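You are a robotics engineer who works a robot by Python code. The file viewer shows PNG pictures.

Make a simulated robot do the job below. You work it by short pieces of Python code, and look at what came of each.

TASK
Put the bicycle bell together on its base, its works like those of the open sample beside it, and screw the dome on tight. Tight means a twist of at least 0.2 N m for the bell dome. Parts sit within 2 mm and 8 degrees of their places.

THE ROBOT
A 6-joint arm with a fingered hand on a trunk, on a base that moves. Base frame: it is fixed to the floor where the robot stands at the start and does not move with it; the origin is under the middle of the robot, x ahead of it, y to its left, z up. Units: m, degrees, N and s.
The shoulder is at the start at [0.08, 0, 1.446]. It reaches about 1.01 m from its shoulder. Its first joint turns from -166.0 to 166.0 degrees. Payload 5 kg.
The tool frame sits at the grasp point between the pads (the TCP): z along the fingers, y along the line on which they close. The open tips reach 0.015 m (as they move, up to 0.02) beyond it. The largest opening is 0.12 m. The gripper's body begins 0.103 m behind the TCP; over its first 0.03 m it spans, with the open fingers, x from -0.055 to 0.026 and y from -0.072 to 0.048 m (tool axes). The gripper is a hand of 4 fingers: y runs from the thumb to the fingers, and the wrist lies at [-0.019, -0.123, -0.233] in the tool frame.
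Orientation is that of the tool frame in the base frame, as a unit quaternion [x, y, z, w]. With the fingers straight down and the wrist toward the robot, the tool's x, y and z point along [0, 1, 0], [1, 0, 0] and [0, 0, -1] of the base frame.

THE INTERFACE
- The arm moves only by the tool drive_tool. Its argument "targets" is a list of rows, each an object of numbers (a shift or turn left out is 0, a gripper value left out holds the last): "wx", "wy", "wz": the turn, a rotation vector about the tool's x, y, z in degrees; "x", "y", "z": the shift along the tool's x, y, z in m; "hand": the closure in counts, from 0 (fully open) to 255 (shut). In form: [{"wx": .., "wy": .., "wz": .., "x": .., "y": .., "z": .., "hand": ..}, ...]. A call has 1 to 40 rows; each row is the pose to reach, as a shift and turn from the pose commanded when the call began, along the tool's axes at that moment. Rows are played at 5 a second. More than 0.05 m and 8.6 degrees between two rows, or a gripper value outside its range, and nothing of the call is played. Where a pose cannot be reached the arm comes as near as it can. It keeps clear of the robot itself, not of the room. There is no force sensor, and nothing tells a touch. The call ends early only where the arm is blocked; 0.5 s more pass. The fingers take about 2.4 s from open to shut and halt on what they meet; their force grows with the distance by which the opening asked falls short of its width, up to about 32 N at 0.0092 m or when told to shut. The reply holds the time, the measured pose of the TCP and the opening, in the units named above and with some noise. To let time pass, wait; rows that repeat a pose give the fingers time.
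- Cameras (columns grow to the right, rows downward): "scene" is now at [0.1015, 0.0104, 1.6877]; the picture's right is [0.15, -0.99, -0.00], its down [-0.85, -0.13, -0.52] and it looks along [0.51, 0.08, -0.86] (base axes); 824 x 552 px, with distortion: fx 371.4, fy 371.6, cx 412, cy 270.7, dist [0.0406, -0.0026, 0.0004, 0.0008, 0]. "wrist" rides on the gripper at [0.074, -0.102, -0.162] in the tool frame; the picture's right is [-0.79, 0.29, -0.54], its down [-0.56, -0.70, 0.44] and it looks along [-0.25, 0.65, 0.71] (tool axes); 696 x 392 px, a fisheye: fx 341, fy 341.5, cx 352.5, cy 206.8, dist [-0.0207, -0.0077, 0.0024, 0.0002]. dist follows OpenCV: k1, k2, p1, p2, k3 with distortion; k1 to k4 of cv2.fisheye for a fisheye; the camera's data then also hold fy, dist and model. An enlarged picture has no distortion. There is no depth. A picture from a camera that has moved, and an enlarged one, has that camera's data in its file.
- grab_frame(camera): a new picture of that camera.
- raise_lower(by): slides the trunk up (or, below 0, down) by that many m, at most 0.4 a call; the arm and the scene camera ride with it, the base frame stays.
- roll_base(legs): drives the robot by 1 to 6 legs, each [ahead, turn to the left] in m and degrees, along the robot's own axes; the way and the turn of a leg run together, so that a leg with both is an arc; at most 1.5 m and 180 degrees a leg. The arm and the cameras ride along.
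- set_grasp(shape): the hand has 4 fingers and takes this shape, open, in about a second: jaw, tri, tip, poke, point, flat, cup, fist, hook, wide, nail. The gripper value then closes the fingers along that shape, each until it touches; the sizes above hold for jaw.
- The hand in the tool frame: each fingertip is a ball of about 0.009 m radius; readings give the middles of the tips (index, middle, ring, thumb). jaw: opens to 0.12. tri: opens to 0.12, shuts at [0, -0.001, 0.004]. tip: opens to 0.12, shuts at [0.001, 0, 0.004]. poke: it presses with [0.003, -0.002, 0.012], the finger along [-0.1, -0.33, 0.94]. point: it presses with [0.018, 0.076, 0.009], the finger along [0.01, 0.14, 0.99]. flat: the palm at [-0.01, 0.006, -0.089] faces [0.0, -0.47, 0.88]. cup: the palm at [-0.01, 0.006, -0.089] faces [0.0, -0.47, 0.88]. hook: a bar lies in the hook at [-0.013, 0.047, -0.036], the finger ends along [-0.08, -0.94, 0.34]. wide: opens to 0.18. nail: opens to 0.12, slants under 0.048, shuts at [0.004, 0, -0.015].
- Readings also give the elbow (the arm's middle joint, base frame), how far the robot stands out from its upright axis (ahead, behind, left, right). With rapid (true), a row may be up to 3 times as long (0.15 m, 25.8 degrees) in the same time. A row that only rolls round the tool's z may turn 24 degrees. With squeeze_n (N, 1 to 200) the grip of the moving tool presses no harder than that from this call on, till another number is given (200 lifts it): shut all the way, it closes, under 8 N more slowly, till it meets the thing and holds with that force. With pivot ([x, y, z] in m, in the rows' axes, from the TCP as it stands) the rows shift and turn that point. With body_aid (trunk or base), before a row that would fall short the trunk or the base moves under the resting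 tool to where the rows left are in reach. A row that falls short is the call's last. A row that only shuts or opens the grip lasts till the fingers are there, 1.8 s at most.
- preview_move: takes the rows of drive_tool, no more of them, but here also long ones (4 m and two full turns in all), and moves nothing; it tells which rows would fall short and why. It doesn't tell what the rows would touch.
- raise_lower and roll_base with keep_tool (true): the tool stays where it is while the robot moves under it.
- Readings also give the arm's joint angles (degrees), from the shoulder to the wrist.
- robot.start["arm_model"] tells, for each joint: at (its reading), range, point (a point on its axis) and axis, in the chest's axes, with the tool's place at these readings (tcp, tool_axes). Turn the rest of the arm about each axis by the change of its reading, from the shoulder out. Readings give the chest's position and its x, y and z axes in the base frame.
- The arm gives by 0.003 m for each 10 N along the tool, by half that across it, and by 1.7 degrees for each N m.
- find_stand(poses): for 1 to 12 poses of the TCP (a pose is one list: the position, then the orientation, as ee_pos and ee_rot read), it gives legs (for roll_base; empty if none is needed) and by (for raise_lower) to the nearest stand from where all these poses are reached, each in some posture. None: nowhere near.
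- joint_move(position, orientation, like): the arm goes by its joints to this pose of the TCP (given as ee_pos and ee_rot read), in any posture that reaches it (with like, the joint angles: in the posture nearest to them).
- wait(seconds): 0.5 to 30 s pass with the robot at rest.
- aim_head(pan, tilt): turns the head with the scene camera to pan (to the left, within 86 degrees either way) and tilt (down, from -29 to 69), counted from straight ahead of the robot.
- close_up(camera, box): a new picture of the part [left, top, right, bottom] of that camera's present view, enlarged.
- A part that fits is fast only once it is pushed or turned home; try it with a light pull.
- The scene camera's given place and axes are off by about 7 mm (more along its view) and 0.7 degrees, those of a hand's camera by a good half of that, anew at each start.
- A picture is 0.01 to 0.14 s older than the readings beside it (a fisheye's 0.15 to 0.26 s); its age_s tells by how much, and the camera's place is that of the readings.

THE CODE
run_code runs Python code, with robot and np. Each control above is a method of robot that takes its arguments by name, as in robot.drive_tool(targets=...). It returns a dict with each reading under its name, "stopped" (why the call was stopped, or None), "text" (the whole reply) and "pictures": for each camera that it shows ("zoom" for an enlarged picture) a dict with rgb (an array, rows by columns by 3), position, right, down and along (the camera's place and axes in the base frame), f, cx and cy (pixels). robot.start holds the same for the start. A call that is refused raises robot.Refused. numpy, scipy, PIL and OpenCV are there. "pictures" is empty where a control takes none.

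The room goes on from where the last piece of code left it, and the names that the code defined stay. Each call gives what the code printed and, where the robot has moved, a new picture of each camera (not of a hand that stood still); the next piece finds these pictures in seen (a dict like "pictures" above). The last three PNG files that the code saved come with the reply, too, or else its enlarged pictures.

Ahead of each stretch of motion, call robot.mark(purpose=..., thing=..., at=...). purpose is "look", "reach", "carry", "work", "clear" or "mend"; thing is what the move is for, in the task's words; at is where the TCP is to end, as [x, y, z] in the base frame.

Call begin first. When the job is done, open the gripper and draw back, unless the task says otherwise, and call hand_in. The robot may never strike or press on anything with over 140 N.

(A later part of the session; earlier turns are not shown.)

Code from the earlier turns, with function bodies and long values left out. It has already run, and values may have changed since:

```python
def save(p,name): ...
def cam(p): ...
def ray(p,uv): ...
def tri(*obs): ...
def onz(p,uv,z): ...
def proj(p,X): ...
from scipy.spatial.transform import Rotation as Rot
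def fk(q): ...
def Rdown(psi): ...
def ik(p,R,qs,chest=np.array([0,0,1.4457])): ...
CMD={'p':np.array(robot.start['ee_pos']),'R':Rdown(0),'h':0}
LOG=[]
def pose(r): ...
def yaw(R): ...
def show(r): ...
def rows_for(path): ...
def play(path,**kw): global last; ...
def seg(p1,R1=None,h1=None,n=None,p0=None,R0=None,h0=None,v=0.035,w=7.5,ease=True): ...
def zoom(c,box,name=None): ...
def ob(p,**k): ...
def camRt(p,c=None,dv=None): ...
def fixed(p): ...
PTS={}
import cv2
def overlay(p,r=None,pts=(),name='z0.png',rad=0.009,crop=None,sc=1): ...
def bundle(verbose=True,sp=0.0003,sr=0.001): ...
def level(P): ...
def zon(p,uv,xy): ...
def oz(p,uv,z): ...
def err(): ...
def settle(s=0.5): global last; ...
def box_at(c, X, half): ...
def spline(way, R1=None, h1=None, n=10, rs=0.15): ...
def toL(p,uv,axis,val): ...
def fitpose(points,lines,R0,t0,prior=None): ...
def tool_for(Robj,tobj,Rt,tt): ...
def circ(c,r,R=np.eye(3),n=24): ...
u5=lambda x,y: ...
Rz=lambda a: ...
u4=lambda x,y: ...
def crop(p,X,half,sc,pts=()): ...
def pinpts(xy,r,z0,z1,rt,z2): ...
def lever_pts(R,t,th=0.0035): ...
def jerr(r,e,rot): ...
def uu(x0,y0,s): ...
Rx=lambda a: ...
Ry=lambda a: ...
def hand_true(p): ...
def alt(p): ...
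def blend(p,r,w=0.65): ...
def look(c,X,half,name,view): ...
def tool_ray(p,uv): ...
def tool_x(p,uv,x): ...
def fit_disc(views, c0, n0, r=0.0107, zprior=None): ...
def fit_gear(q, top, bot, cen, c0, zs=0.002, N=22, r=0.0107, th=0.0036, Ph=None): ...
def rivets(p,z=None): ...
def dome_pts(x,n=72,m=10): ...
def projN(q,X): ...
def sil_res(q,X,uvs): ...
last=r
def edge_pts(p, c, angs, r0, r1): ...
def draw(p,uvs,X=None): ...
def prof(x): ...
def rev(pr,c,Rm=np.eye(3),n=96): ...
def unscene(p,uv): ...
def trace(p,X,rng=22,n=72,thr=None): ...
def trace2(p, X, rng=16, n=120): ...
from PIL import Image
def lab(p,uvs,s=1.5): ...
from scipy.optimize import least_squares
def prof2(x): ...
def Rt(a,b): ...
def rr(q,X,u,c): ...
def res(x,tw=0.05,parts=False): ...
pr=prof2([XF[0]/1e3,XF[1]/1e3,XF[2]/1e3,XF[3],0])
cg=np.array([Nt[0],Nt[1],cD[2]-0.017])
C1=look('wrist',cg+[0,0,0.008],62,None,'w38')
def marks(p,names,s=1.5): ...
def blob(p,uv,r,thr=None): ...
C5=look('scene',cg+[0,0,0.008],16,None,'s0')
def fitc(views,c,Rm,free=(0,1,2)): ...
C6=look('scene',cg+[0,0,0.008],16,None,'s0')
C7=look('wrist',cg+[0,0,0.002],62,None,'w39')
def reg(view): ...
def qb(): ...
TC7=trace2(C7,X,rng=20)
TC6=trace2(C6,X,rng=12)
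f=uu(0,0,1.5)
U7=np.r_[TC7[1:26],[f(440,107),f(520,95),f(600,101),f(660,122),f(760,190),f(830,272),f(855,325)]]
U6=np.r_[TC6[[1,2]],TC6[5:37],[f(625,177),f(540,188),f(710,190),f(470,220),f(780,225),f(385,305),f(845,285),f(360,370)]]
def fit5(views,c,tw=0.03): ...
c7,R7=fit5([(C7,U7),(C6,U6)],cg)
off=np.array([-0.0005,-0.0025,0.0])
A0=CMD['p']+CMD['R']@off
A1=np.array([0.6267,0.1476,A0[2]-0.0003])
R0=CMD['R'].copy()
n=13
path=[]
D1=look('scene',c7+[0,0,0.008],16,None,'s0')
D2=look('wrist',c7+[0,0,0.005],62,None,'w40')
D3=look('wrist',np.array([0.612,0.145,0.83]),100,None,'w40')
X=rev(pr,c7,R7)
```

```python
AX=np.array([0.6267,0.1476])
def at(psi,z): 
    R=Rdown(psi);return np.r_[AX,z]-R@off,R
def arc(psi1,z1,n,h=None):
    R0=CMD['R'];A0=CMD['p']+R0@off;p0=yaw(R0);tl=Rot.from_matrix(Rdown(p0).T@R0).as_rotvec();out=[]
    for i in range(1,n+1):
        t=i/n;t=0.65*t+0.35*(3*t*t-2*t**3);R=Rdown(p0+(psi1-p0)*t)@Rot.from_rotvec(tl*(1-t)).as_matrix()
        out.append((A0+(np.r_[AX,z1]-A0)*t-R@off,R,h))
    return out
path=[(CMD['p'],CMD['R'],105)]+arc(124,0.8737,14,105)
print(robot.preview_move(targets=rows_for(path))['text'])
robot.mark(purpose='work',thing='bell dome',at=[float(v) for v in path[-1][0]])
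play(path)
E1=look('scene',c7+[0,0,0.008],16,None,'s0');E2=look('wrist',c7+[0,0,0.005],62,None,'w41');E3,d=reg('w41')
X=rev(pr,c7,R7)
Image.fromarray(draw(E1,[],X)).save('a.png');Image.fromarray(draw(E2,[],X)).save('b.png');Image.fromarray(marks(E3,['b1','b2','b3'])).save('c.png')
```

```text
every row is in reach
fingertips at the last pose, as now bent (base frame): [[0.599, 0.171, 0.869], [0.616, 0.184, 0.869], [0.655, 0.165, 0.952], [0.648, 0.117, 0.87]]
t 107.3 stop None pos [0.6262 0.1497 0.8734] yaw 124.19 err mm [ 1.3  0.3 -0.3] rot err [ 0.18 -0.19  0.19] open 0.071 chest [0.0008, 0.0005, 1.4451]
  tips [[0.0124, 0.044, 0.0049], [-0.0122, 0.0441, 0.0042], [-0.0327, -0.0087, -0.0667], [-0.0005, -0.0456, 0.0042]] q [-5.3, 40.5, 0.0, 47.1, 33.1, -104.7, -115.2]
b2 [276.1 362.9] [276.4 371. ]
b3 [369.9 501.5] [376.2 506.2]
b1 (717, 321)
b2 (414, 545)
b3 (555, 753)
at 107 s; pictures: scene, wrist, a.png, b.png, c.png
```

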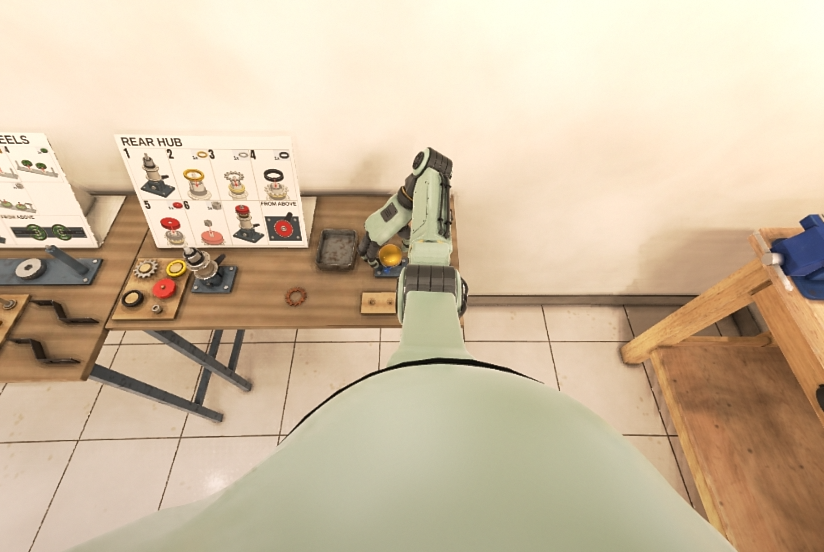

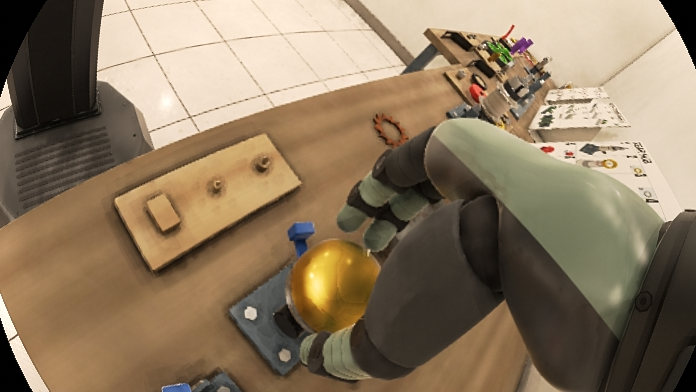

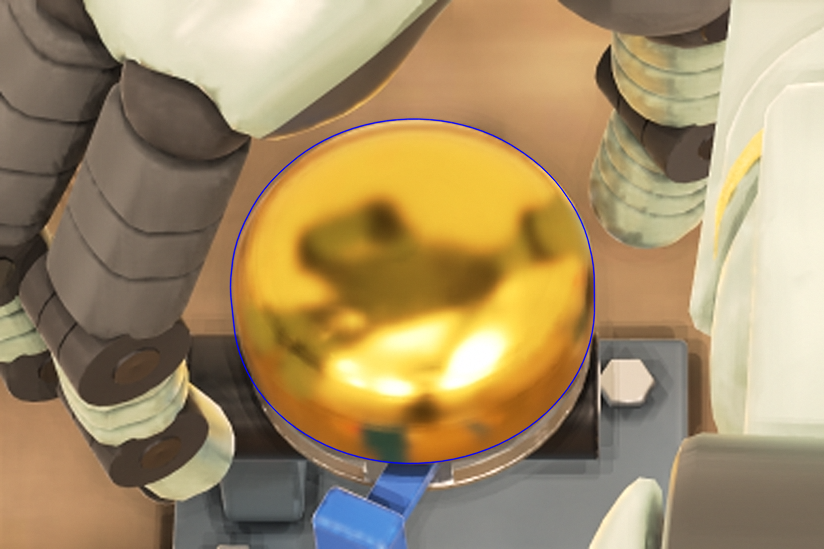

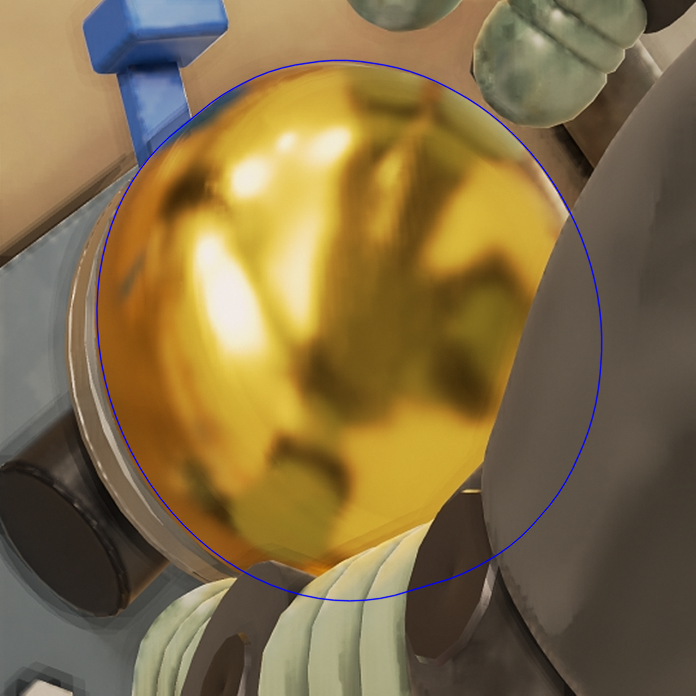

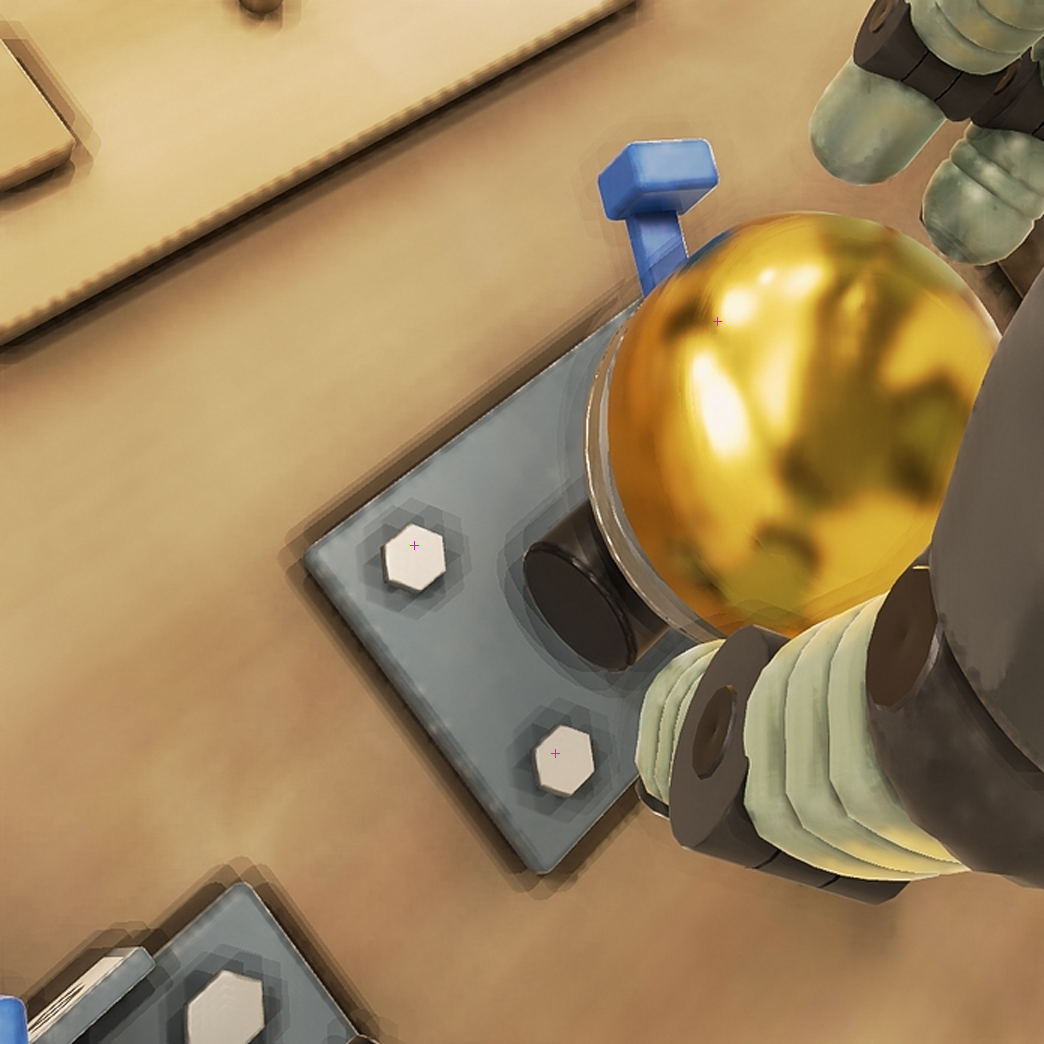

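```python
def shift(ref,p,box,m=14):
    x0,y0,x1,y1=box;A=ref['rgb'].astype(np.float32);B=p['rgb'].astype(np.float32)
    t=A[y0:y1,x0:x1];w=B[max(0,y0-m):min(B.shape[0],y1+m),x0-m:x1+m]
    r=cv2.matchTemplate(w,t,cv2.TM_CCOEFF_NORMED);j,i=np.unravel_index(r.argmax(),r.shape)
    def sub(a,b,c): return 0.5*(a-c)/(a-2*b+c)
    dx=sub(*r[j,i-1:i+2]) if 0<i<r.shape[1]-1 else 0;dy=sub(*r[j-1:j+2,i]) if 0<j<r.shape[0]-1 else 0
    return np.array([i+dx-m,j+dy-(y0-max(0,y0-m))]),float(r.max())
q=fixed(E1);SENS=(proj(q,c7)-proj(q,c7+[0,0,0.001]))[1];print(SENS)
def height(p,ref=None,v=True):
    ref=E1 if ref is None else ref
    s1,a1=shift(ref,p,(602,350,660,415),6);s2,a2=shift(ref,p,(305,480,400,530),6);s=(s1+s2)/2
    t,a3=shift(ref,p,(350,108,490,150),22);h,a4=shift(ref,p,(340,345,520,420),22)
    if v: print('static',np.round(s1,2),np.round(s2,2),'top',np.round((t-s)/SENS,2),'highlights',np.round((h-s)/SENS,2),np.round([a1,a2,a3,a4],2))
    return (t-s)[1]/SENS,(h-s)[1]/SENS
height(C6);height(C5)
E1b=look('scene',c7+[0,0,0.008],16,None,'s0');height(E1b)
```

```text
3.2360294223906862
static [-0.55 -1.07] [-0.31 -0.91] top [-0.03 -0.13] highlights [-0.07 -0.12] [0.98 0.98 0.97 1.  ]
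static [-0.18 -0.48] [ 0.09 -0.35] top [ 0.6  -2.97] highlights [ 0.62 -3.17] [0.99 0.99 0.94 0.99]
static [0.01 0.  ] [ 0.   -0.01] top [0.01 0.  ] highlights [-0.  0.] [1. 1. 1. 1.]
at 107 s; pictures: 367_zoom.png
```

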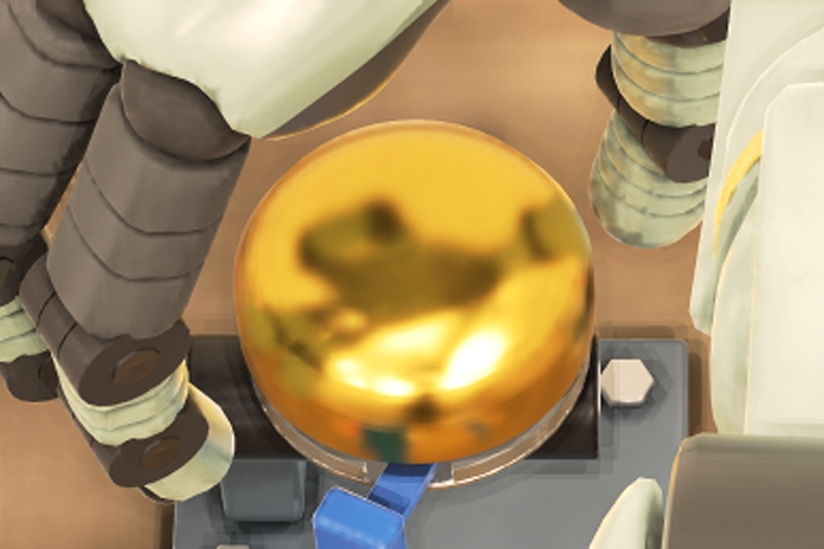

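```python
def roll(steps,dz=0.0,pre=None,post=None,hands=None,**kw):
    # steps: degrees of heading change per row (positive = anticlockwise seen from above), about the dome's axis
    global last
    rows=[];a=0;z=0
    if pre is not None: rows.append(dict(hand=pre))
    for i,s in enumerate(steps):
        a+=s
        if i==0: z=dz
        r=dict(wz=float(-a),z=float(z))
        if hands is not None and hands[i] is not None: r['hand']=hands[i]
        rows.append(r)
    if post is not None: rows.append(dict(wz=float(-a),z=float(z),hand=post))
    r=robot.drive_tool(targets=rows,pivot=[float(v) for v in off],**kw)
    A=CMD['p']+CMD['R']@(off+[0,0,z]);CMD['R']=CMD['R']@Rot.from_euler('z',-a,degrees=True).as_matrix();CMD['p']=A-CMD['R']@off
    for x in rows:
        if 'hand' in x: CMD['h']=x['hand']
    last=r;LOG.append(r);show(r);return r
FW=[-6,-11,-13,-13,-13,-13,-13,-11,-6];BK=[8,16,19,19,19,12,6]
HS=[]
def cycle(dz=0.0007,up=0.0005,sq=9):
    robot.mark(purpose='work',thing='bell dome',at=[float(v) for v in at(25,CMD['p'][2]-dz)[0]])
    r=roll(FW,dz,pre=255,squeeze_n=sq)
    return r
def back(up=0.0005):
    robot.mark(purpose='work',thing='bell dome',at=[float(v) for v in at(124,CMD['p'][2]+up)[0]])
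    r=roll(BK,-up,pre=108)
    p=look('scene',c7+[0,0,0.008],16,None,'s0');HS.append(height(p));return p
cycle()
F1=look('wrist',c7+[0,0,0.005],80,'b.png','w42')
```

```text
t 110.3 stop None pos [0.6293 0.1489 0.8734] yaw 24.81 err mm [ 0.5 -0.2  0.4] rot err [ 0.22  0.13 -0.19] open 0.0499 chest [0.0005, 0.0005, 1.4452]
  tips [[0.011, 0.0318, 0.0048], [-0.0123, 0.0326, 0.0052], [-0.0335, -0.0048, -0.0777], [-0.0001, -0.0398, 0.0037]] q [-10.1, 11.1, 0.0, 94.6, 9.5, -70.0, -15.0]
at 110 s; pictures: scene, wrist, b.png
```

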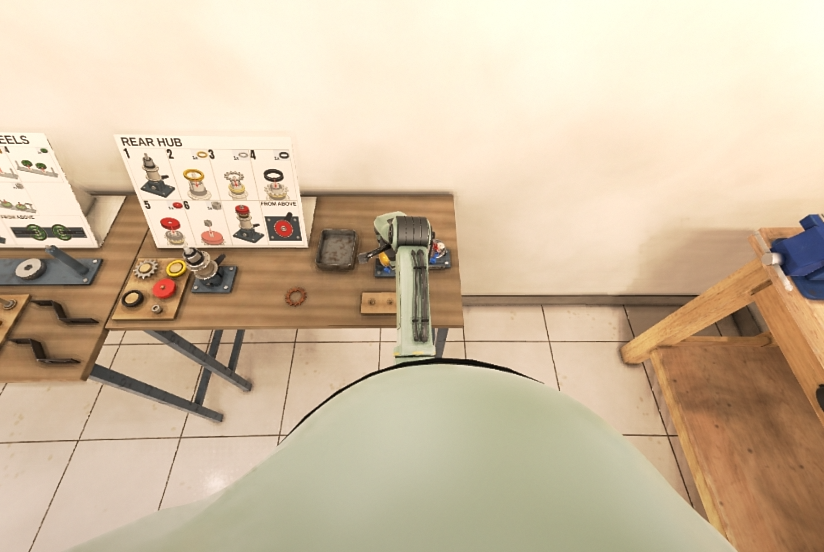

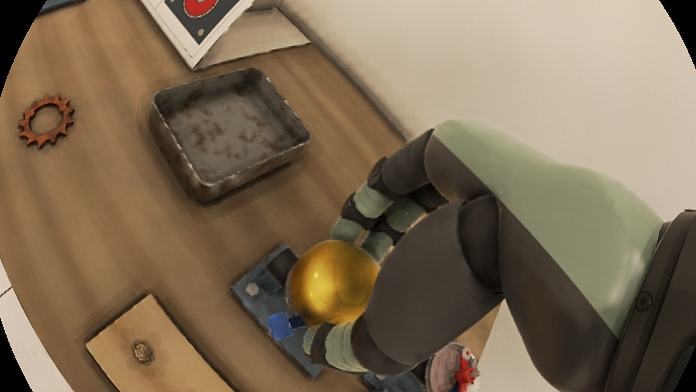

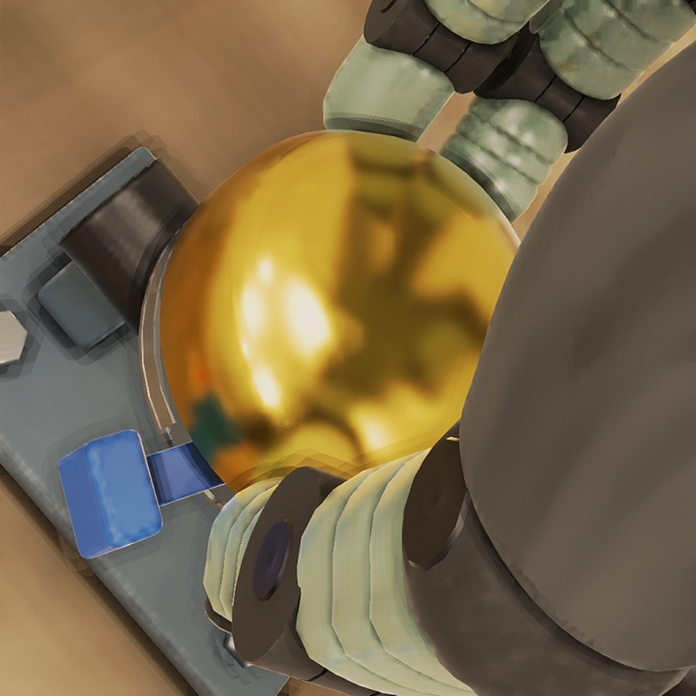

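```python
p=back();Image.fromarray(p['rgb']).save('a.png')
```

```text
t 113.2 stop None pos [0.6246 0.1492 0.8731] yaw 124.44 err mm [-0.3 -0.2 -0.4] rot err [ 0.03 -0.11  0.44] open 0.0714 chest [0.0006, 0.0002, 1.4451]
  tips [[0.0121, 0.044, 0.0047], [-0.0116, 0.0435, 0.0048], [-0.0334, -0.0083, -0.0657], [0.0001, -0.0449, 0.0037]] q [-5.5, 40.9, 0.0, 46.4, 32.9, -104.6, -115.4]
static [-0.46 -0.02] [-0.43  0.05] top [-0.05  0.21] highlights [-0.1  0.3] [0.99 0.99 0.98 1.  ]
at 113 s; pictures: scene, wrist, a.png
```

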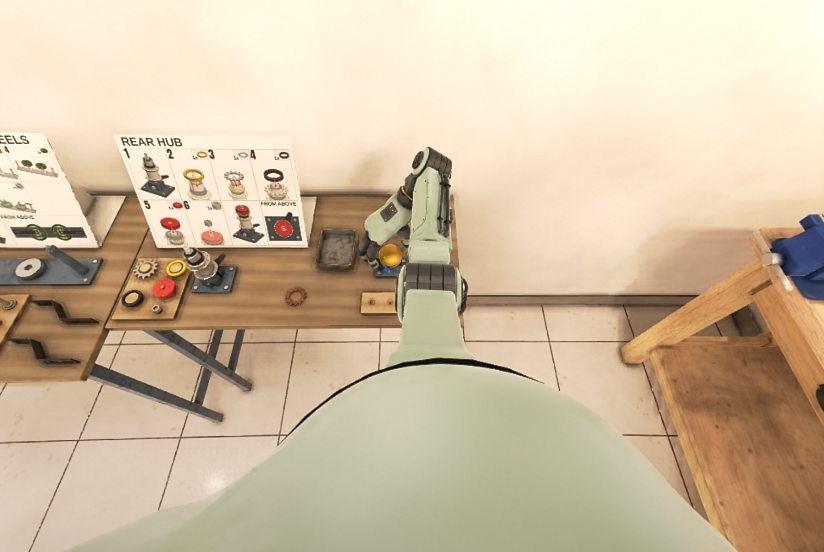

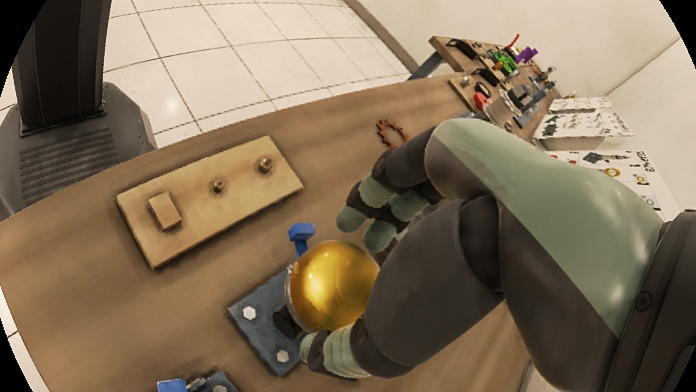

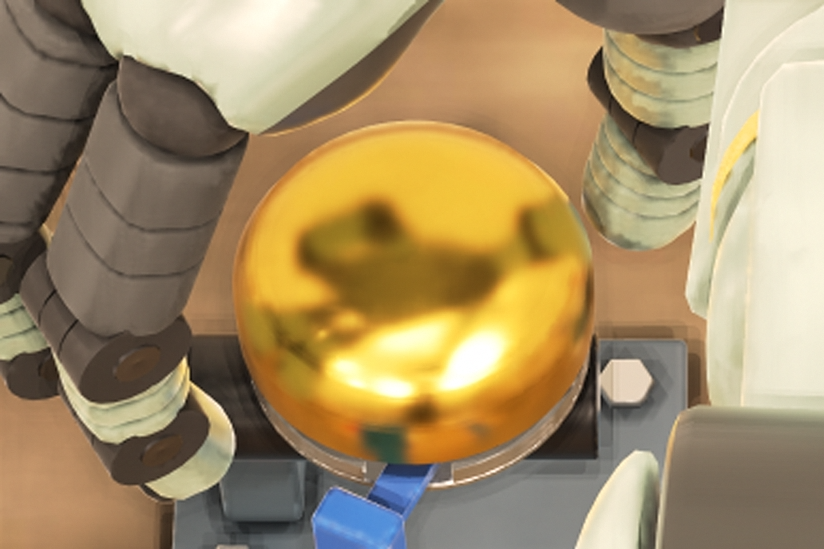

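```python
def twist(r):
    return ((yaw(pose(r)[1])-yaw(CMD['R'])+180)%360)-180
def run(n):
    for i in range(n):
        r=cycle(0.0007);t=twist(r);print('  twist',round(t,2))
        if r['stopped'] or t>0.15 or np.abs(err()).max()>0.003: print('HALT at stroke end');return None
        p=back(0.00045);d=np.mean(HS[-1])-np.mean(HS[-2]);print('  sunk',round(d,2),'total',np.round(HS[-1],2))
        if last['stopped'] or d<0.1: print('HALT after return');return p
    return p
p=run(3)
if p is not None: Image.fromarray(p['rgb']).save('a.png')
```

```text
t 116.6 stop None pos [0.6299 0.1497 0.873 ] yaw 24.91 err mm [1.1 0.6 0.2] rot err [ 0.32  0.07 -0.09] open 0.0509 chest [0.001, 0.0007, 1.4451]
  tips [[0.0105, 0.0317, 0.005], [-0.0125, 0.0303, 0.0046], [-0.0332, -0.0061, -0.0769], [-0.0005, -0.0409, 0.0031]] q [-10.1, 11.0, 0.0, 94.6, 9.7, -69.7, -15.0]
  twist -0.09
t 119.6 stop None pos [0.6251 0.1513 0.8732] yaw 123.97 err mm [ 0.2  1.9 -0. ] rot err [ 0.25 -0.04 -0.03] open 0.0699 chest [0.0005, 0.0003, 1.4451]
  tips [[0.0112, 0.0446, 0.0053], [-0.011, 0.0439, 0.0043], [-0.0326, -0.0089, -0.0662], [0.0003, -0.0452, 0.0025]] q [-5.3, 40.8, 0.0, 46.4, 33.3, -104.3, -115.2]
static [-0.4  -0.05] [-0.32 -0.  ] top [-0.19  0.48] highlights [0.08 0.44] [0.99 0.99 0.98 1.  ]
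  sunk 0.21 total [0.48 0.44]
t 123.0 stop None pos [0.6297 0.1492 0.8724] yaw 25.07 err mm [ 0.9  0.1 -0.1] rot err [-0.03 -0.25  0.07] open 0.0508 chest [0.0011, 0.0004, 1.4451]
  tips [[0.0111, 0.0307, 0.0049], [-0.0116, 0.0308, 0.0055], [-0.0325, -0.0051, -0.0778], [-0.0009, -0.0409, 0.0029]] q [-10.2, 10.8, 0.0, 94.7, 9.5, -69.3, -15.3]
  twist 0.07
t 126.1 stop None pos [0.6242 0.1517 0.8736] yaw 123.83 err mm [-0.7  2.3  0.6] rot err [ 0.19  0.18 -0.17] open 0.0689 chest [0.0009, 0.0005, 1.4451]
  tips [[0.0117, 0.0429, 0.0051], [-0.0111, 0.0441, 0.0051], [-0.033, -0.0081, -0.0662], [0.0004, -0.0447, 0.0026]] q [-5.3, 40.7, 0.0, 46.5, 33.3, -104.5, -115.0]
static [-0.35 -0.06] [-0.29  0.08] top [-0.02  0.69] highlights [0.01 0.66] [1.   0.99 0.99 1.  ]
  sunk 0.21 total [0.69 0.66]
t 129.6 stop None pos [0.6286 0.1503 0.8732] yaw 24.91 err mm [-0.2  1.2  0.9] rot err [ 0.25 -0.03 -0.09] open 0.0507 chest [0.001, 0.0004, 1.4452]
  tips [[0.0114, 0.0314, 0.0053], [-0.0108, 0.0327, 0.0045], [-0.0324, -0.0064, -0.0783], [-0.0009, -0.0407, 0.0043]] q [-10.1, 10.9, 0.0, 94.7, 9.7, -69.7, -15.3]
  twist -0.09
t 132.5 stop None pos [0.6242 0.15   0.8732] yaw 123.83 err mm [-0.7  0.6  0.5] rot err [ 0.3   0.21 -0.17] open 0.0704 chest [0.0009, 0.0005, 1.4452]
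  tips [[0.0101, 0.0425, 0.0048], [-0.0105, 0.0432, 0.0047], [-0.0336, -0.0086, -0.0661], [-0.0006, -0.045, 0.0044]] q [-5.3, 40.9, 0.0, 46.1, 33.3, -104.4, -115.2]
static [-0.28 -0.44] [-0.05 -0.21] top [-0.03  0.91] highlights [0.03 0.83] [0.99 0.99 0.98 1.  ]
  sunk 0.19 total [0.91 0.83]
at 133 s; pictures: scene, wrist, a.png
```

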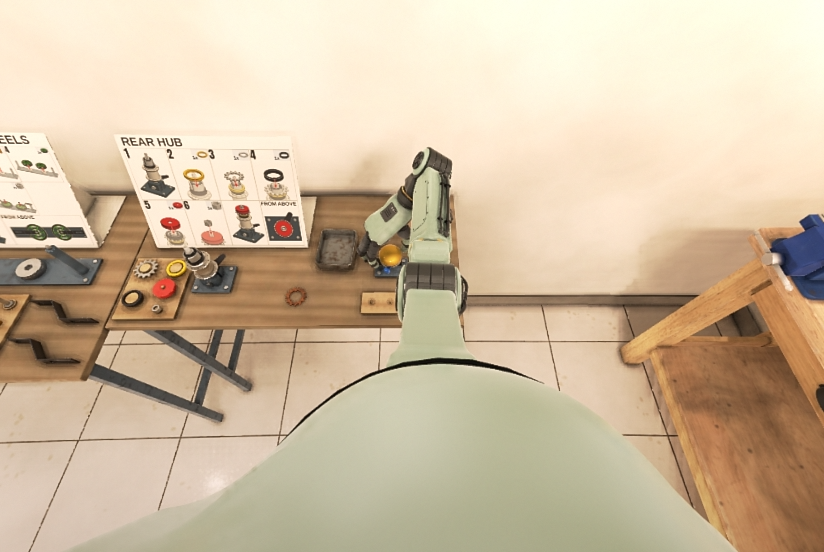

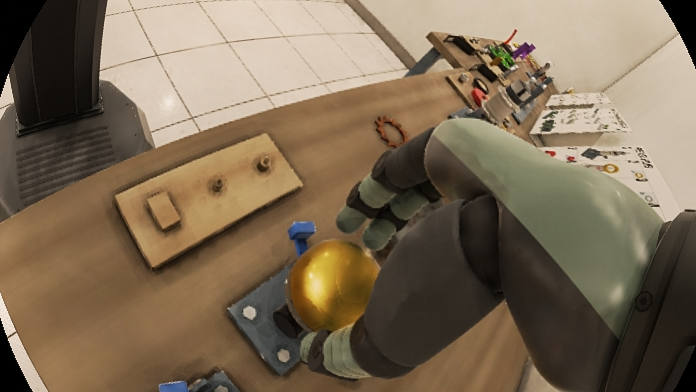

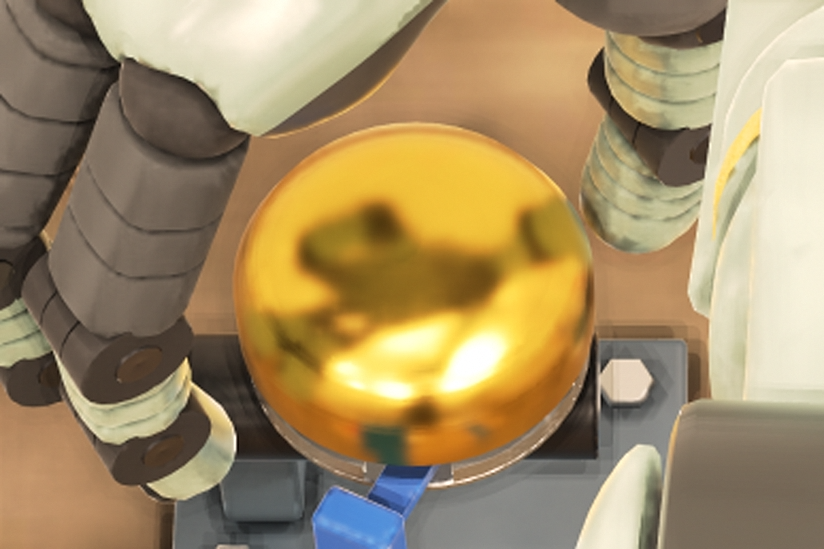

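```python
def run(n):
    p=None
    for i in range(n):
        r=cycle(0.0006);t=twist(r);print('  twist',round(t,2))
        if r['stopped'] or t>0.22 or np.abs(err()).max()>0.003: print('HALT at stroke end');return None
        p=back(0.00038);d=np.mean(HS[-1])-np.mean(HS[-2]);print('  sunk',round(d,2),'total',np.round(HS[-1],2))
        if last['stopped'] or d<0.12: print('HALT after return');return p
    return p
p=run(4)
if p is not None: Image.fromarray(p['rgb']).save('a.png')
```

```text
t 135.9 stop None pos [0.6297 0.1497 0.8725] yaw 24.91 err mm [0.9 0.6 0.4] rot err [ 0.19 -0.12 -0.09] open 0.0503 chest [0.0008, 0.0004, 1.4452]
  tips [[0.0108, 0.0313, 0.0051], [-0.0113, 0.031, 0.0047], [-0.0335, -0.0047, -0.0773], [-0.0015, -0.0417, 0.0026]] q [-10.2, 10.9, 0.0, 94.6, 9.6, -69.5, -15.2]
  twist -0.09
t 139.0 stop None pos [0.6251 0.1511 0.8739] yaw 124.08 err mm [0.2 1.7 1.4] rot err [ 0.36 -0.01  0.08] open 0.0694 chest [0.0006, 0.0004, 1.4452]
  tips [[0.0119, 0.0445, 0.0035], [-0.0105, 0.0432, 0.0052], [-0.0334, -0.0087, -0.0662], [0.0002, -0.0451, 0.0035]] q [-5.3, 40.7, 0.0, 46.6, 33.4, -104.5, -115.4]
static [-0.3  -0.18] [-0.13 -0.1 ] top [0.24 1.19] highlights [0.12 1.11] [0.99 0.99 0.98 1.  ]
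  sunk 0.28 total [1.19 1.11]
t 142.7 stop None pos [0.6306 0.1498 0.8724] yaw 24.91 err mm [1.8 0.7 0.5] rot err [ 0.41  0.01 -0.09] open 0.0492 chest [0.0006, 0.0003, 1.4452]
  tips [[0.0114, 0.0313, 0.005], [-0.011, 0.0307, 0.0041], [-0.034, -0.005, -0.0776], [-0.0013, -0.0412, 0.0037]] q [-10.1, 11.0, 0.0, 94.5, 9.6, -69.6, -15.1]
  twist -0.09
t 145.7 stop None pos [0.6256 0.1506 0.8718] yaw 123.97 err mm [ 0.7  1.2 -0.5] rot err [ 0.32 -0.26 -0.03] open 0.0699 chest [0.0007, 0.0005, 1.4452]
  tips [[0.0116, 0.0439, 0.0052], [-0.0112, 0.0445, 0.005], [-0.0331, -0.0083, -0.0659], [-0.0002, -0.0452, 0.004]] q [-5.3, 40.7, 0.0, 46.4, 33.3, -104.3, -115.4]
static [-0.25 -0.46] [ 0.03 -0.22] top [0.02 1.39] highlights [0.06 1.36] [0.99 0.99 0.99 1.  ]
  sunk 0.23 total [1.39 1.36]
t 149.2 stop None pos [0.63   0.1504 0.8727] yaw 25.07 err mm [1.2 1.3 1. ] rot err [ 0.04 -0.16  0.07] open 0.0503 chest [0.0009, 0.0005, 1.4452]
  tips [[0.0126, 0.0311, 0.0049], [-0.012, 0.0315, 0.0047], [-0.0332, -0.0065, -0.0776], [-0.0018, -0.0408, 0.0041]] q [-10.2, 10.9, 0.0, 94.6, 9.5, -69.6, -15.3]
  twist 0.07
t 152.4 stop None pos [0.6244 0.151  0.872 ] yaw 124.08 err mm [-0.5  1.6 -0.1] rot err [ 0.36 -0.01  0.08] open 0.0702 chest [0.0006, 0.0004, 1.4452]
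  tips [[0.0121, 0.0439, 0.005], [-0.0121, 0.0443, 0.0044], [-0.0329, -0.0079, -0.0659], [-0.0005, -0.0442, 0.0037]] q [-5.3, 40.7, 0.0, 46.4, 33.2, -104.3, -115.4]
static [-0.26 -0.16] [-0.13 -0.04] top [0.09 1.59] highlights [0.03 1.52] [0.99 0.99 0.99 1.  ]
  sunk 0.18 total [1.59 1.52]
t 155.5 stop None pos [0.6298 0.1503 0.8722] yaw 24.91 err mm [1.  1.2 0.7] rot err [-0.06 -0.1  -0.09] open 0.0512 chest [0.001, 0.0007, 1.4451]
  tips [[0.0126, 0.0317, 0.0052], [-0.0115, 0.0306, 0.0054], [-0.0333, -0.0052, -0.0786], [-0.0005, -0.0406, 0.0042]] q [-10.3, 10.9, 0.0, 94.6, 9.3, -69.4, -14.9]
  twist -0.09
t 158.7 stop None pos [0.6261 0.1507 0.8718] yaw 124.19 err mm [ 1.2  1.3 -0.1] rot err [ 0.36 -0.01  0.19] open 0.0694 chest [0.0006, 0.0003, 1.4451]
  tips [[0.0105, 0.0435, 0.005], [-0.0111, 0.043, 0.0047], [-0.0328, -0.0078, -0.0659], [-0.0002, -0.0451, 0.0047]] q [-5.3, 40.7, 0.0, 46.4, 33.3, -104.3, -115.3]
static [-0.68 -0.12] [-0.76  0.12] top [0.06 1.86] highlights [0.03 1.75] [0.99 0.98 0.99 1.  ]
  sunk 0.25 total [1.86 1.75]
at 159 s; pictures: scene, wrist, a.png
```

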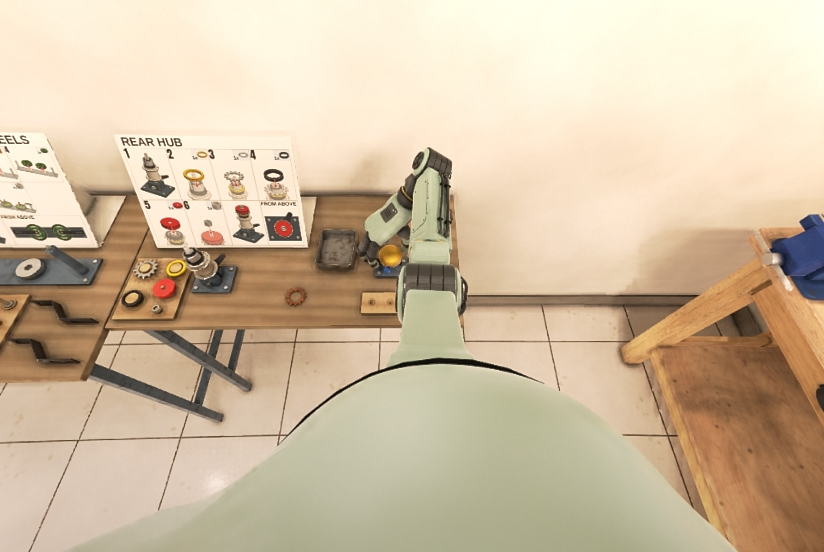

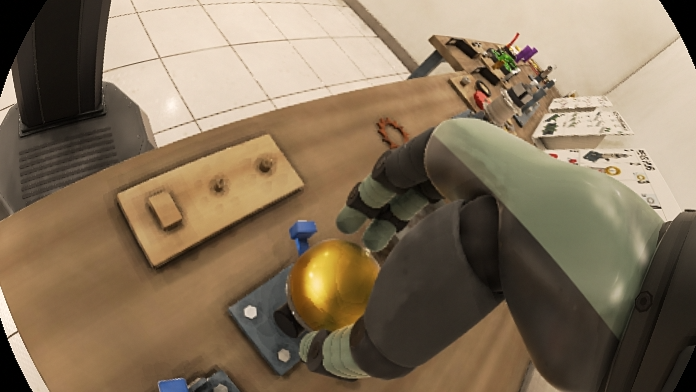

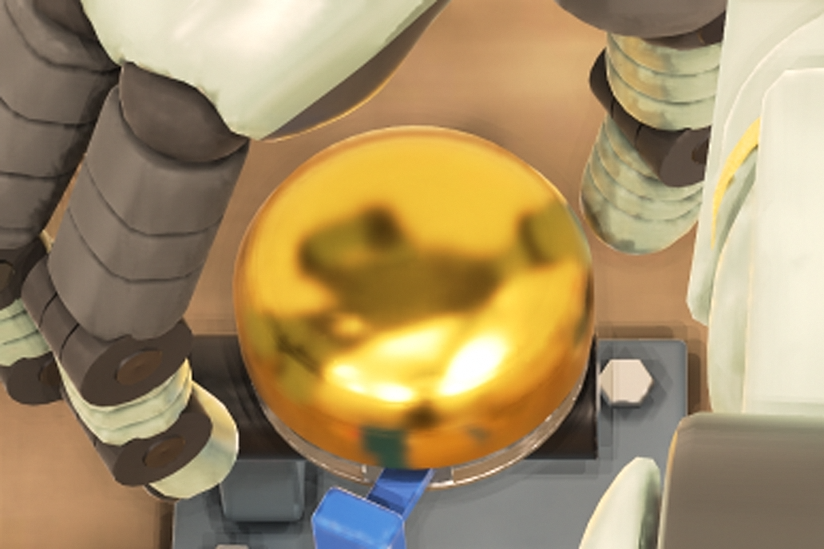

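```python
p=run(4)
if p is not None: Image.fromarray(p['rgb']).save('a.png')
```

```text
t 161.8 stop None pos [0.6283 0.1493 0.8725] yaw 24.91 err mm [-0.5  0.2  1.2] rot err [ 0.35 -0.09 -0.09] open 0.0504 chest [0.001, 0.0003, 1.4451]
  tips [[0.0114, 0.0313, 0.0056], [-0.0112, 0.0321, 0.0047], [-0.033, -0.0057, -0.0771], [-0.0006, -0.0406, 0.0031]] q [-10.1, 10.8, 0.0, 94.6, 9.7, -69.4, -15.2]
  twist -0.09
t 164.7 stop None pos [0.6254 0.15   0.872 ] yaw 123.97 err mm [0.5 0.6 0.4] rot err [ 0.4  -0.12 -0.03] open 0.0698 chest [0.0004, 0.0004, 1.4452]
  tips [[0.0123, 0.0433, 0.0045], [-0.0116, 0.0436, 0.0048], [-0.0335, -0.0087, -0.0661], [0.0003, -0.0456, 0.0038]] q [-5.3, 40.8, 0.0, 46.2, 33.3, -104.2, -115.4]
static [-0.21 -0.48] [ 0.07 -0.21] top [0.02 2.05] highlights [0.05 1.85] [0.99 0.98 0.99 1.  ]
  sunk 0.14 total [2.05 1.85]
t 167.8 stop None pos [0.6309 0.1496 0.8709] yaw 24.75 err mm [ 2.1  0.5 -0.1] rot err [ 0.1  -0.06 -0.25] open 0.0494 chest [0.001, 0.0004, 1.4452]
  tips [[0.0121, 0.0305, 0.0053], [-0.0111, 0.032, 0.0047], [-0.0334, -0.0047, -0.0772], [0.0003, -0.0401, 0.0044]] q [-10.2, 10.9, 0.0, 94.5, 9.3, -69.4, -15.1]
  twist -0.25
t 170.9 stop None pos [0.6257 0.1504 0.8699] yaw 124.19 err mm [ 0.8  1.  -1.5] rot err [ 0.43 -0.23  0.19] open 0.071 chest [0.0007, 0.0004, 1.4451]
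  tips [[0.0107, 0.0436, 0.0048], [-0.0105, 0.0434, 0.0052], [-0.0322, -0.0094, -0.0651], [-0.0002, -0.0444, 0.0042]] q [-5.3, 40.5, 0.0, 46.7, 33.3, -104.4, -115.6]
static [-0.04  0.04] [-0.1   0.13] top [0.6  2.31] highlights [0.18 2.18] [1.   0.98 0.97 1.  ]
  sunk 0.29 total [2.31 2.18]
t 174.2 stop None pos [0.6309 0.15   0.8711] yaw 24.91 err mm [2.1 0.9 0.3] rot err [ 0.29 -0.18 -0.09] open 0.0507 chest [0.0011, 0.0005, 1.4451]
  tips [[0.012, 0.0313, 0.0051], [-0.0112, 0.0317, 0.0045], [-0.033, -0.0048, -0.0775], [-0.0009, -0.0425, 0.0024]] q [-10.1, 10.9, 0.0, 94.5, 9.6, -69.3, -15.1]
  twist -0.09
t 177.4 stop None pos [0.6247 0.1504 0.872 ] yaw 124.19 err mm [-0.2  1.   0.8] rot err [0.44 0.13 0.19] open 0.0693 chest [0.0007, 0.0004, 1.4452]
  tips [[0.0124, 0.0443, 0.0049], [-0.0119, 0.0441, 0.005], [-0.0334, -0.0076, -0.065], [-0.0001, -0.0449, 0.0033]] q [-5.2, 41.1, 0.0, 45.5, 33.2, -104.2, -115.6]
static [-0.61 -0.54] [-0.15 -0.24] top [0.07 2.52] highlights [0.13 2.35] [0.99 0.97 0.98 1.  ]
  sunk 0.19 total [2.52 2.35]
t 180.8 stop None pos [0.6296 0.1508 0.8719] yaw 24.75 err mm [0.8 1.7 1.3] rot err [ 0.35 -0.09 -0.25] open 0.0494 chest [0.0004, 0.0006, 1.4452]
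  tips [[0.0111, 0.0312, 0.0044], [-0.0107, 0.0319, 0.0041], [-0.0336, -0.0048, -0.0772], [0.0004, -0.0414, 0.0036]] q [-10.1, 10.9, 0.0, 94.3, 9.7, -69.3, -15.0]
  twist -0.25
t 184.3 stop None pos [0.6248 0.1508 0.872 ] yaw 123.97 err mm [-0.1  1.4  1. ] rot err [ 0.    0.   -0.03] open 0.072 chest [0.0003, 0.0005, 1.4452]
  tips [[0.0108, 0.0444, 0.0047], [-0.0112, 0.0434, 0.0046], [-0.0327, -0.0081, -0.0661], [-0.0002, -0.0445, 0.0049]] q [-5.4, 40.8, 0.0, 46.1, 33.0, -104.2, -115.3]
static [-0.07 -0.51] [ 0.17 -0.34] top [0.01 2.73] highlights [0.06 2.6 ] [0.99 0.97 0.98 1.  ]
  sunk 0.23 total [2.73 2.6 ]
at 184 s; pictures: scene, wrist, a.png
```

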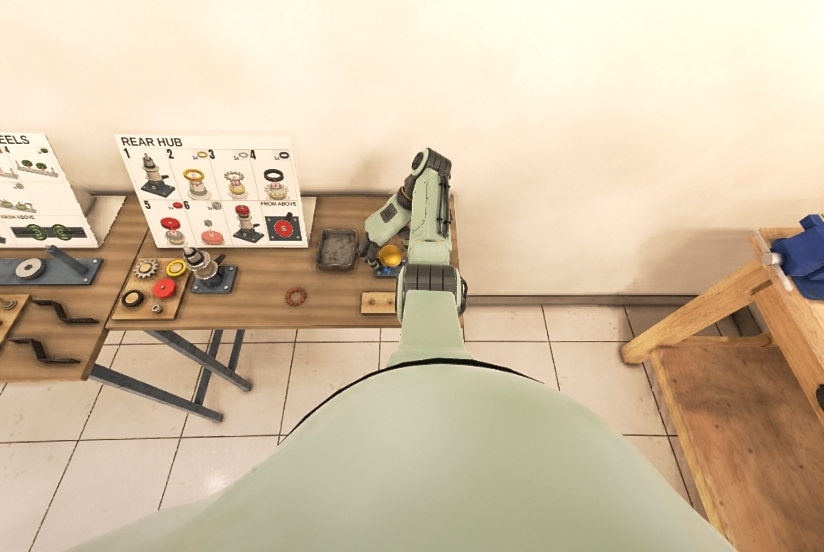

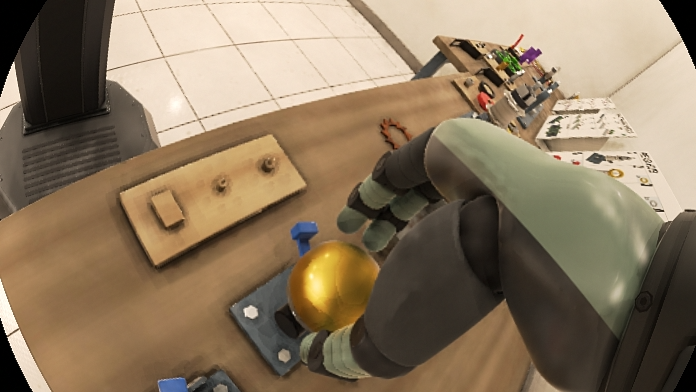

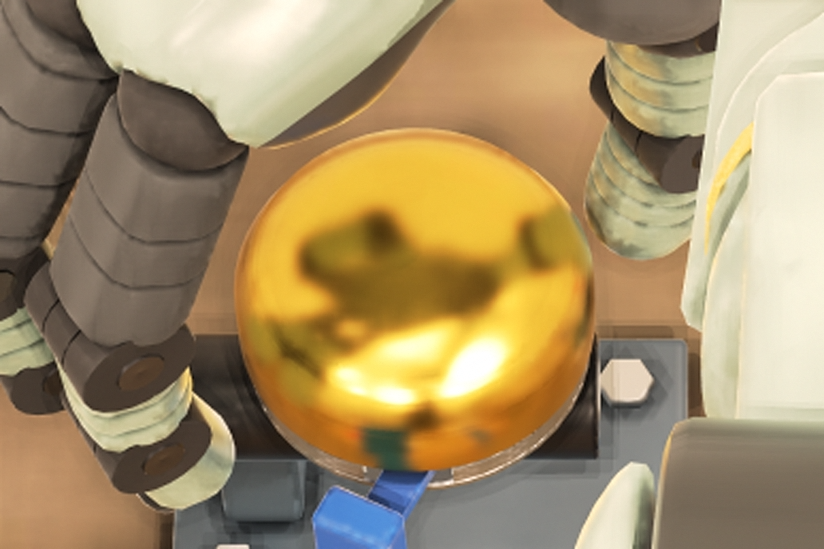

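```python
def run(n):
    p=None
    for i in range(n):
        r=cycle(0.0006);t=twist(r);print('  twist',round(t,2))
        if r['stopped'] or t>0.22 or np.abs(err()).max()>0.003: print('HALT at stroke end');return None
        p=back(0.00038);d=HS[-1][0]-HS[-2][0];print('  sunk',round(d,2),'total',np.round(HS[-1],2))
        if last['stopped'] or d<0.13: print('HALT after return');return p
    return p
p=run(4)
if p is not None: Image.fromarray(p['rgb']).save('a.png')
```

```text
t 187.5 stop None pos [0.6302 0.1506 0.8723] yaw 24.91 err mm [1.4 1.5 1.9] rot err [ 0.17 -0.38 -0.09] open 0.05 chest [0.001, 0.0005, 1.4452]
  tips [[0.0113, 0.0297, 0.0047], [-0.011, 0.0317, 0.0059], [-0.0328, -0.0061, -0.0781], [-0.0012, -0.0407, 0.003]] q [-10.2, 10.7, 0.0, 94.5, 9.6, -68.9, -15.2]
  twist -0.09
t 190.7 stop None pos [0.6244 0.1509 0.87  ] yaw 124.19 err mm [-0.5  1.5 -0.8] rot err [-0.25  0.04  0.19] open 0.0695 chest [0.0005, 0.0005, 1.4452]
  tips [[0.0116, 0.0442, 0.0046], [-0.0113, 0.0433, 0.0055], [-0.0327, -0.0091, -0.0646], [0.0001, -0.0451, 0.0029]] q [-5.4, 40.7, 0.0, 46.2, 32.9, -104.3, -115.2]
static [-0.09 -0.3 ] [ 0.06 -0.1 ] top [0.08 2.93] highlights [0.26 2.68] [0.99 0.97 0.98 0.99]
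  sunk 0.2 total [2.93 2.68]
t 194.3 stop None pos [0.6308 0.1499 0.8707] yaw 25.58 err mm [2.  0.8 0.5] rot err [0.06 0.1  0.58] open 0.0494 chest [0.0009, 0.0006, 1.4452]
  tips [[0.0119, 0.0293, 0.0048], [-0.0108, 0.0319, 0.0055], [-0.0338, -0.0053, -0.0776], [-0.0026, -0.0413, 0.003]] q [-10.1, 11.0, 0.0, 94.2, 10.0, -69.4, -16.0]
  twist 0.58
HALT at stroke end
at 194 s; pictures: scene, wrist, 426_zoom.png
```

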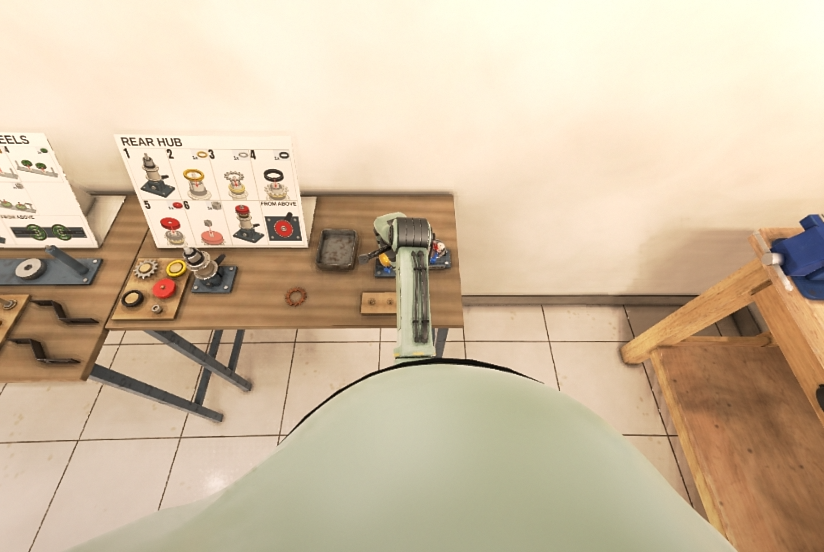

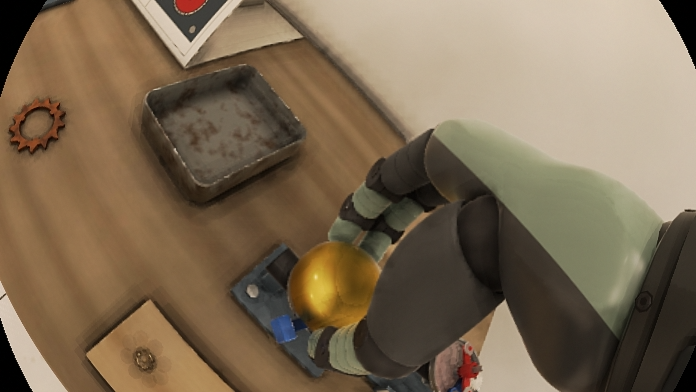

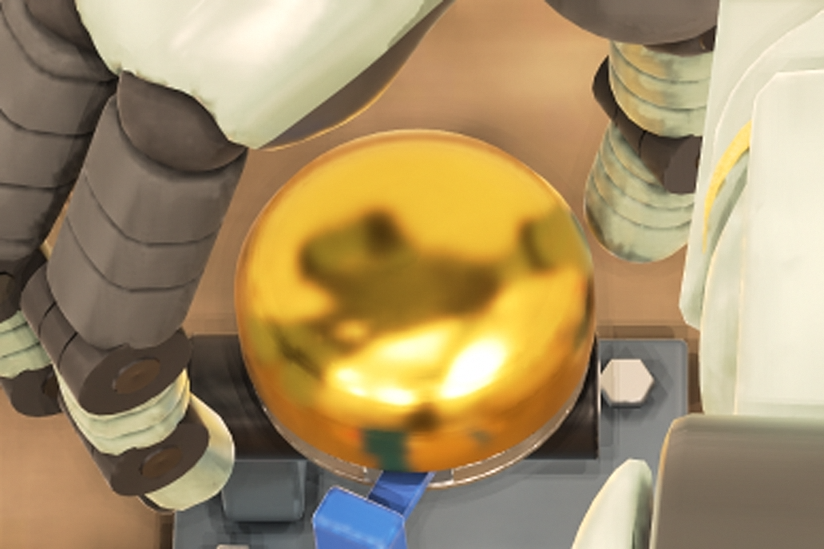

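```python
G1=look('wrist',c7+[0,0,0.005],80,'a.png','w43')
G2=look('wrist',np.array([0.590,0.138,0.861]),36,'b.png','w43')
G3=look('scene',np.array([0.60,0.145,0.862]),14,'c.png','s0')
ys=[]
for i in range(6):
    r=robot.grab_frame(camera='wrist')
    if 'ee_rot' in r: ys.append(twist(r))
print(ys, list(r.keys()))
free=[r for r in LOG if abs(yaw(pose(r)[1])-25)<2][-14:]
for r in free: print(round(yaw(pose(r)[1]),2), np.round(r.get('joints',r.get('arm_joints',0)),2) if ('joints' in r or 'arm_joints' in r) else '')
```

```text
[] ['stopped', 'text', 'taken', 'pictures']
24.81 
24.91 
25.07 
24.91 
24.91 
24.91 
25.07 
24.91 
24.91 
24.75 
24.91 
24.75 
24.91 
25.58
at 194 s; pictures: a.png, b.png, c.png
```

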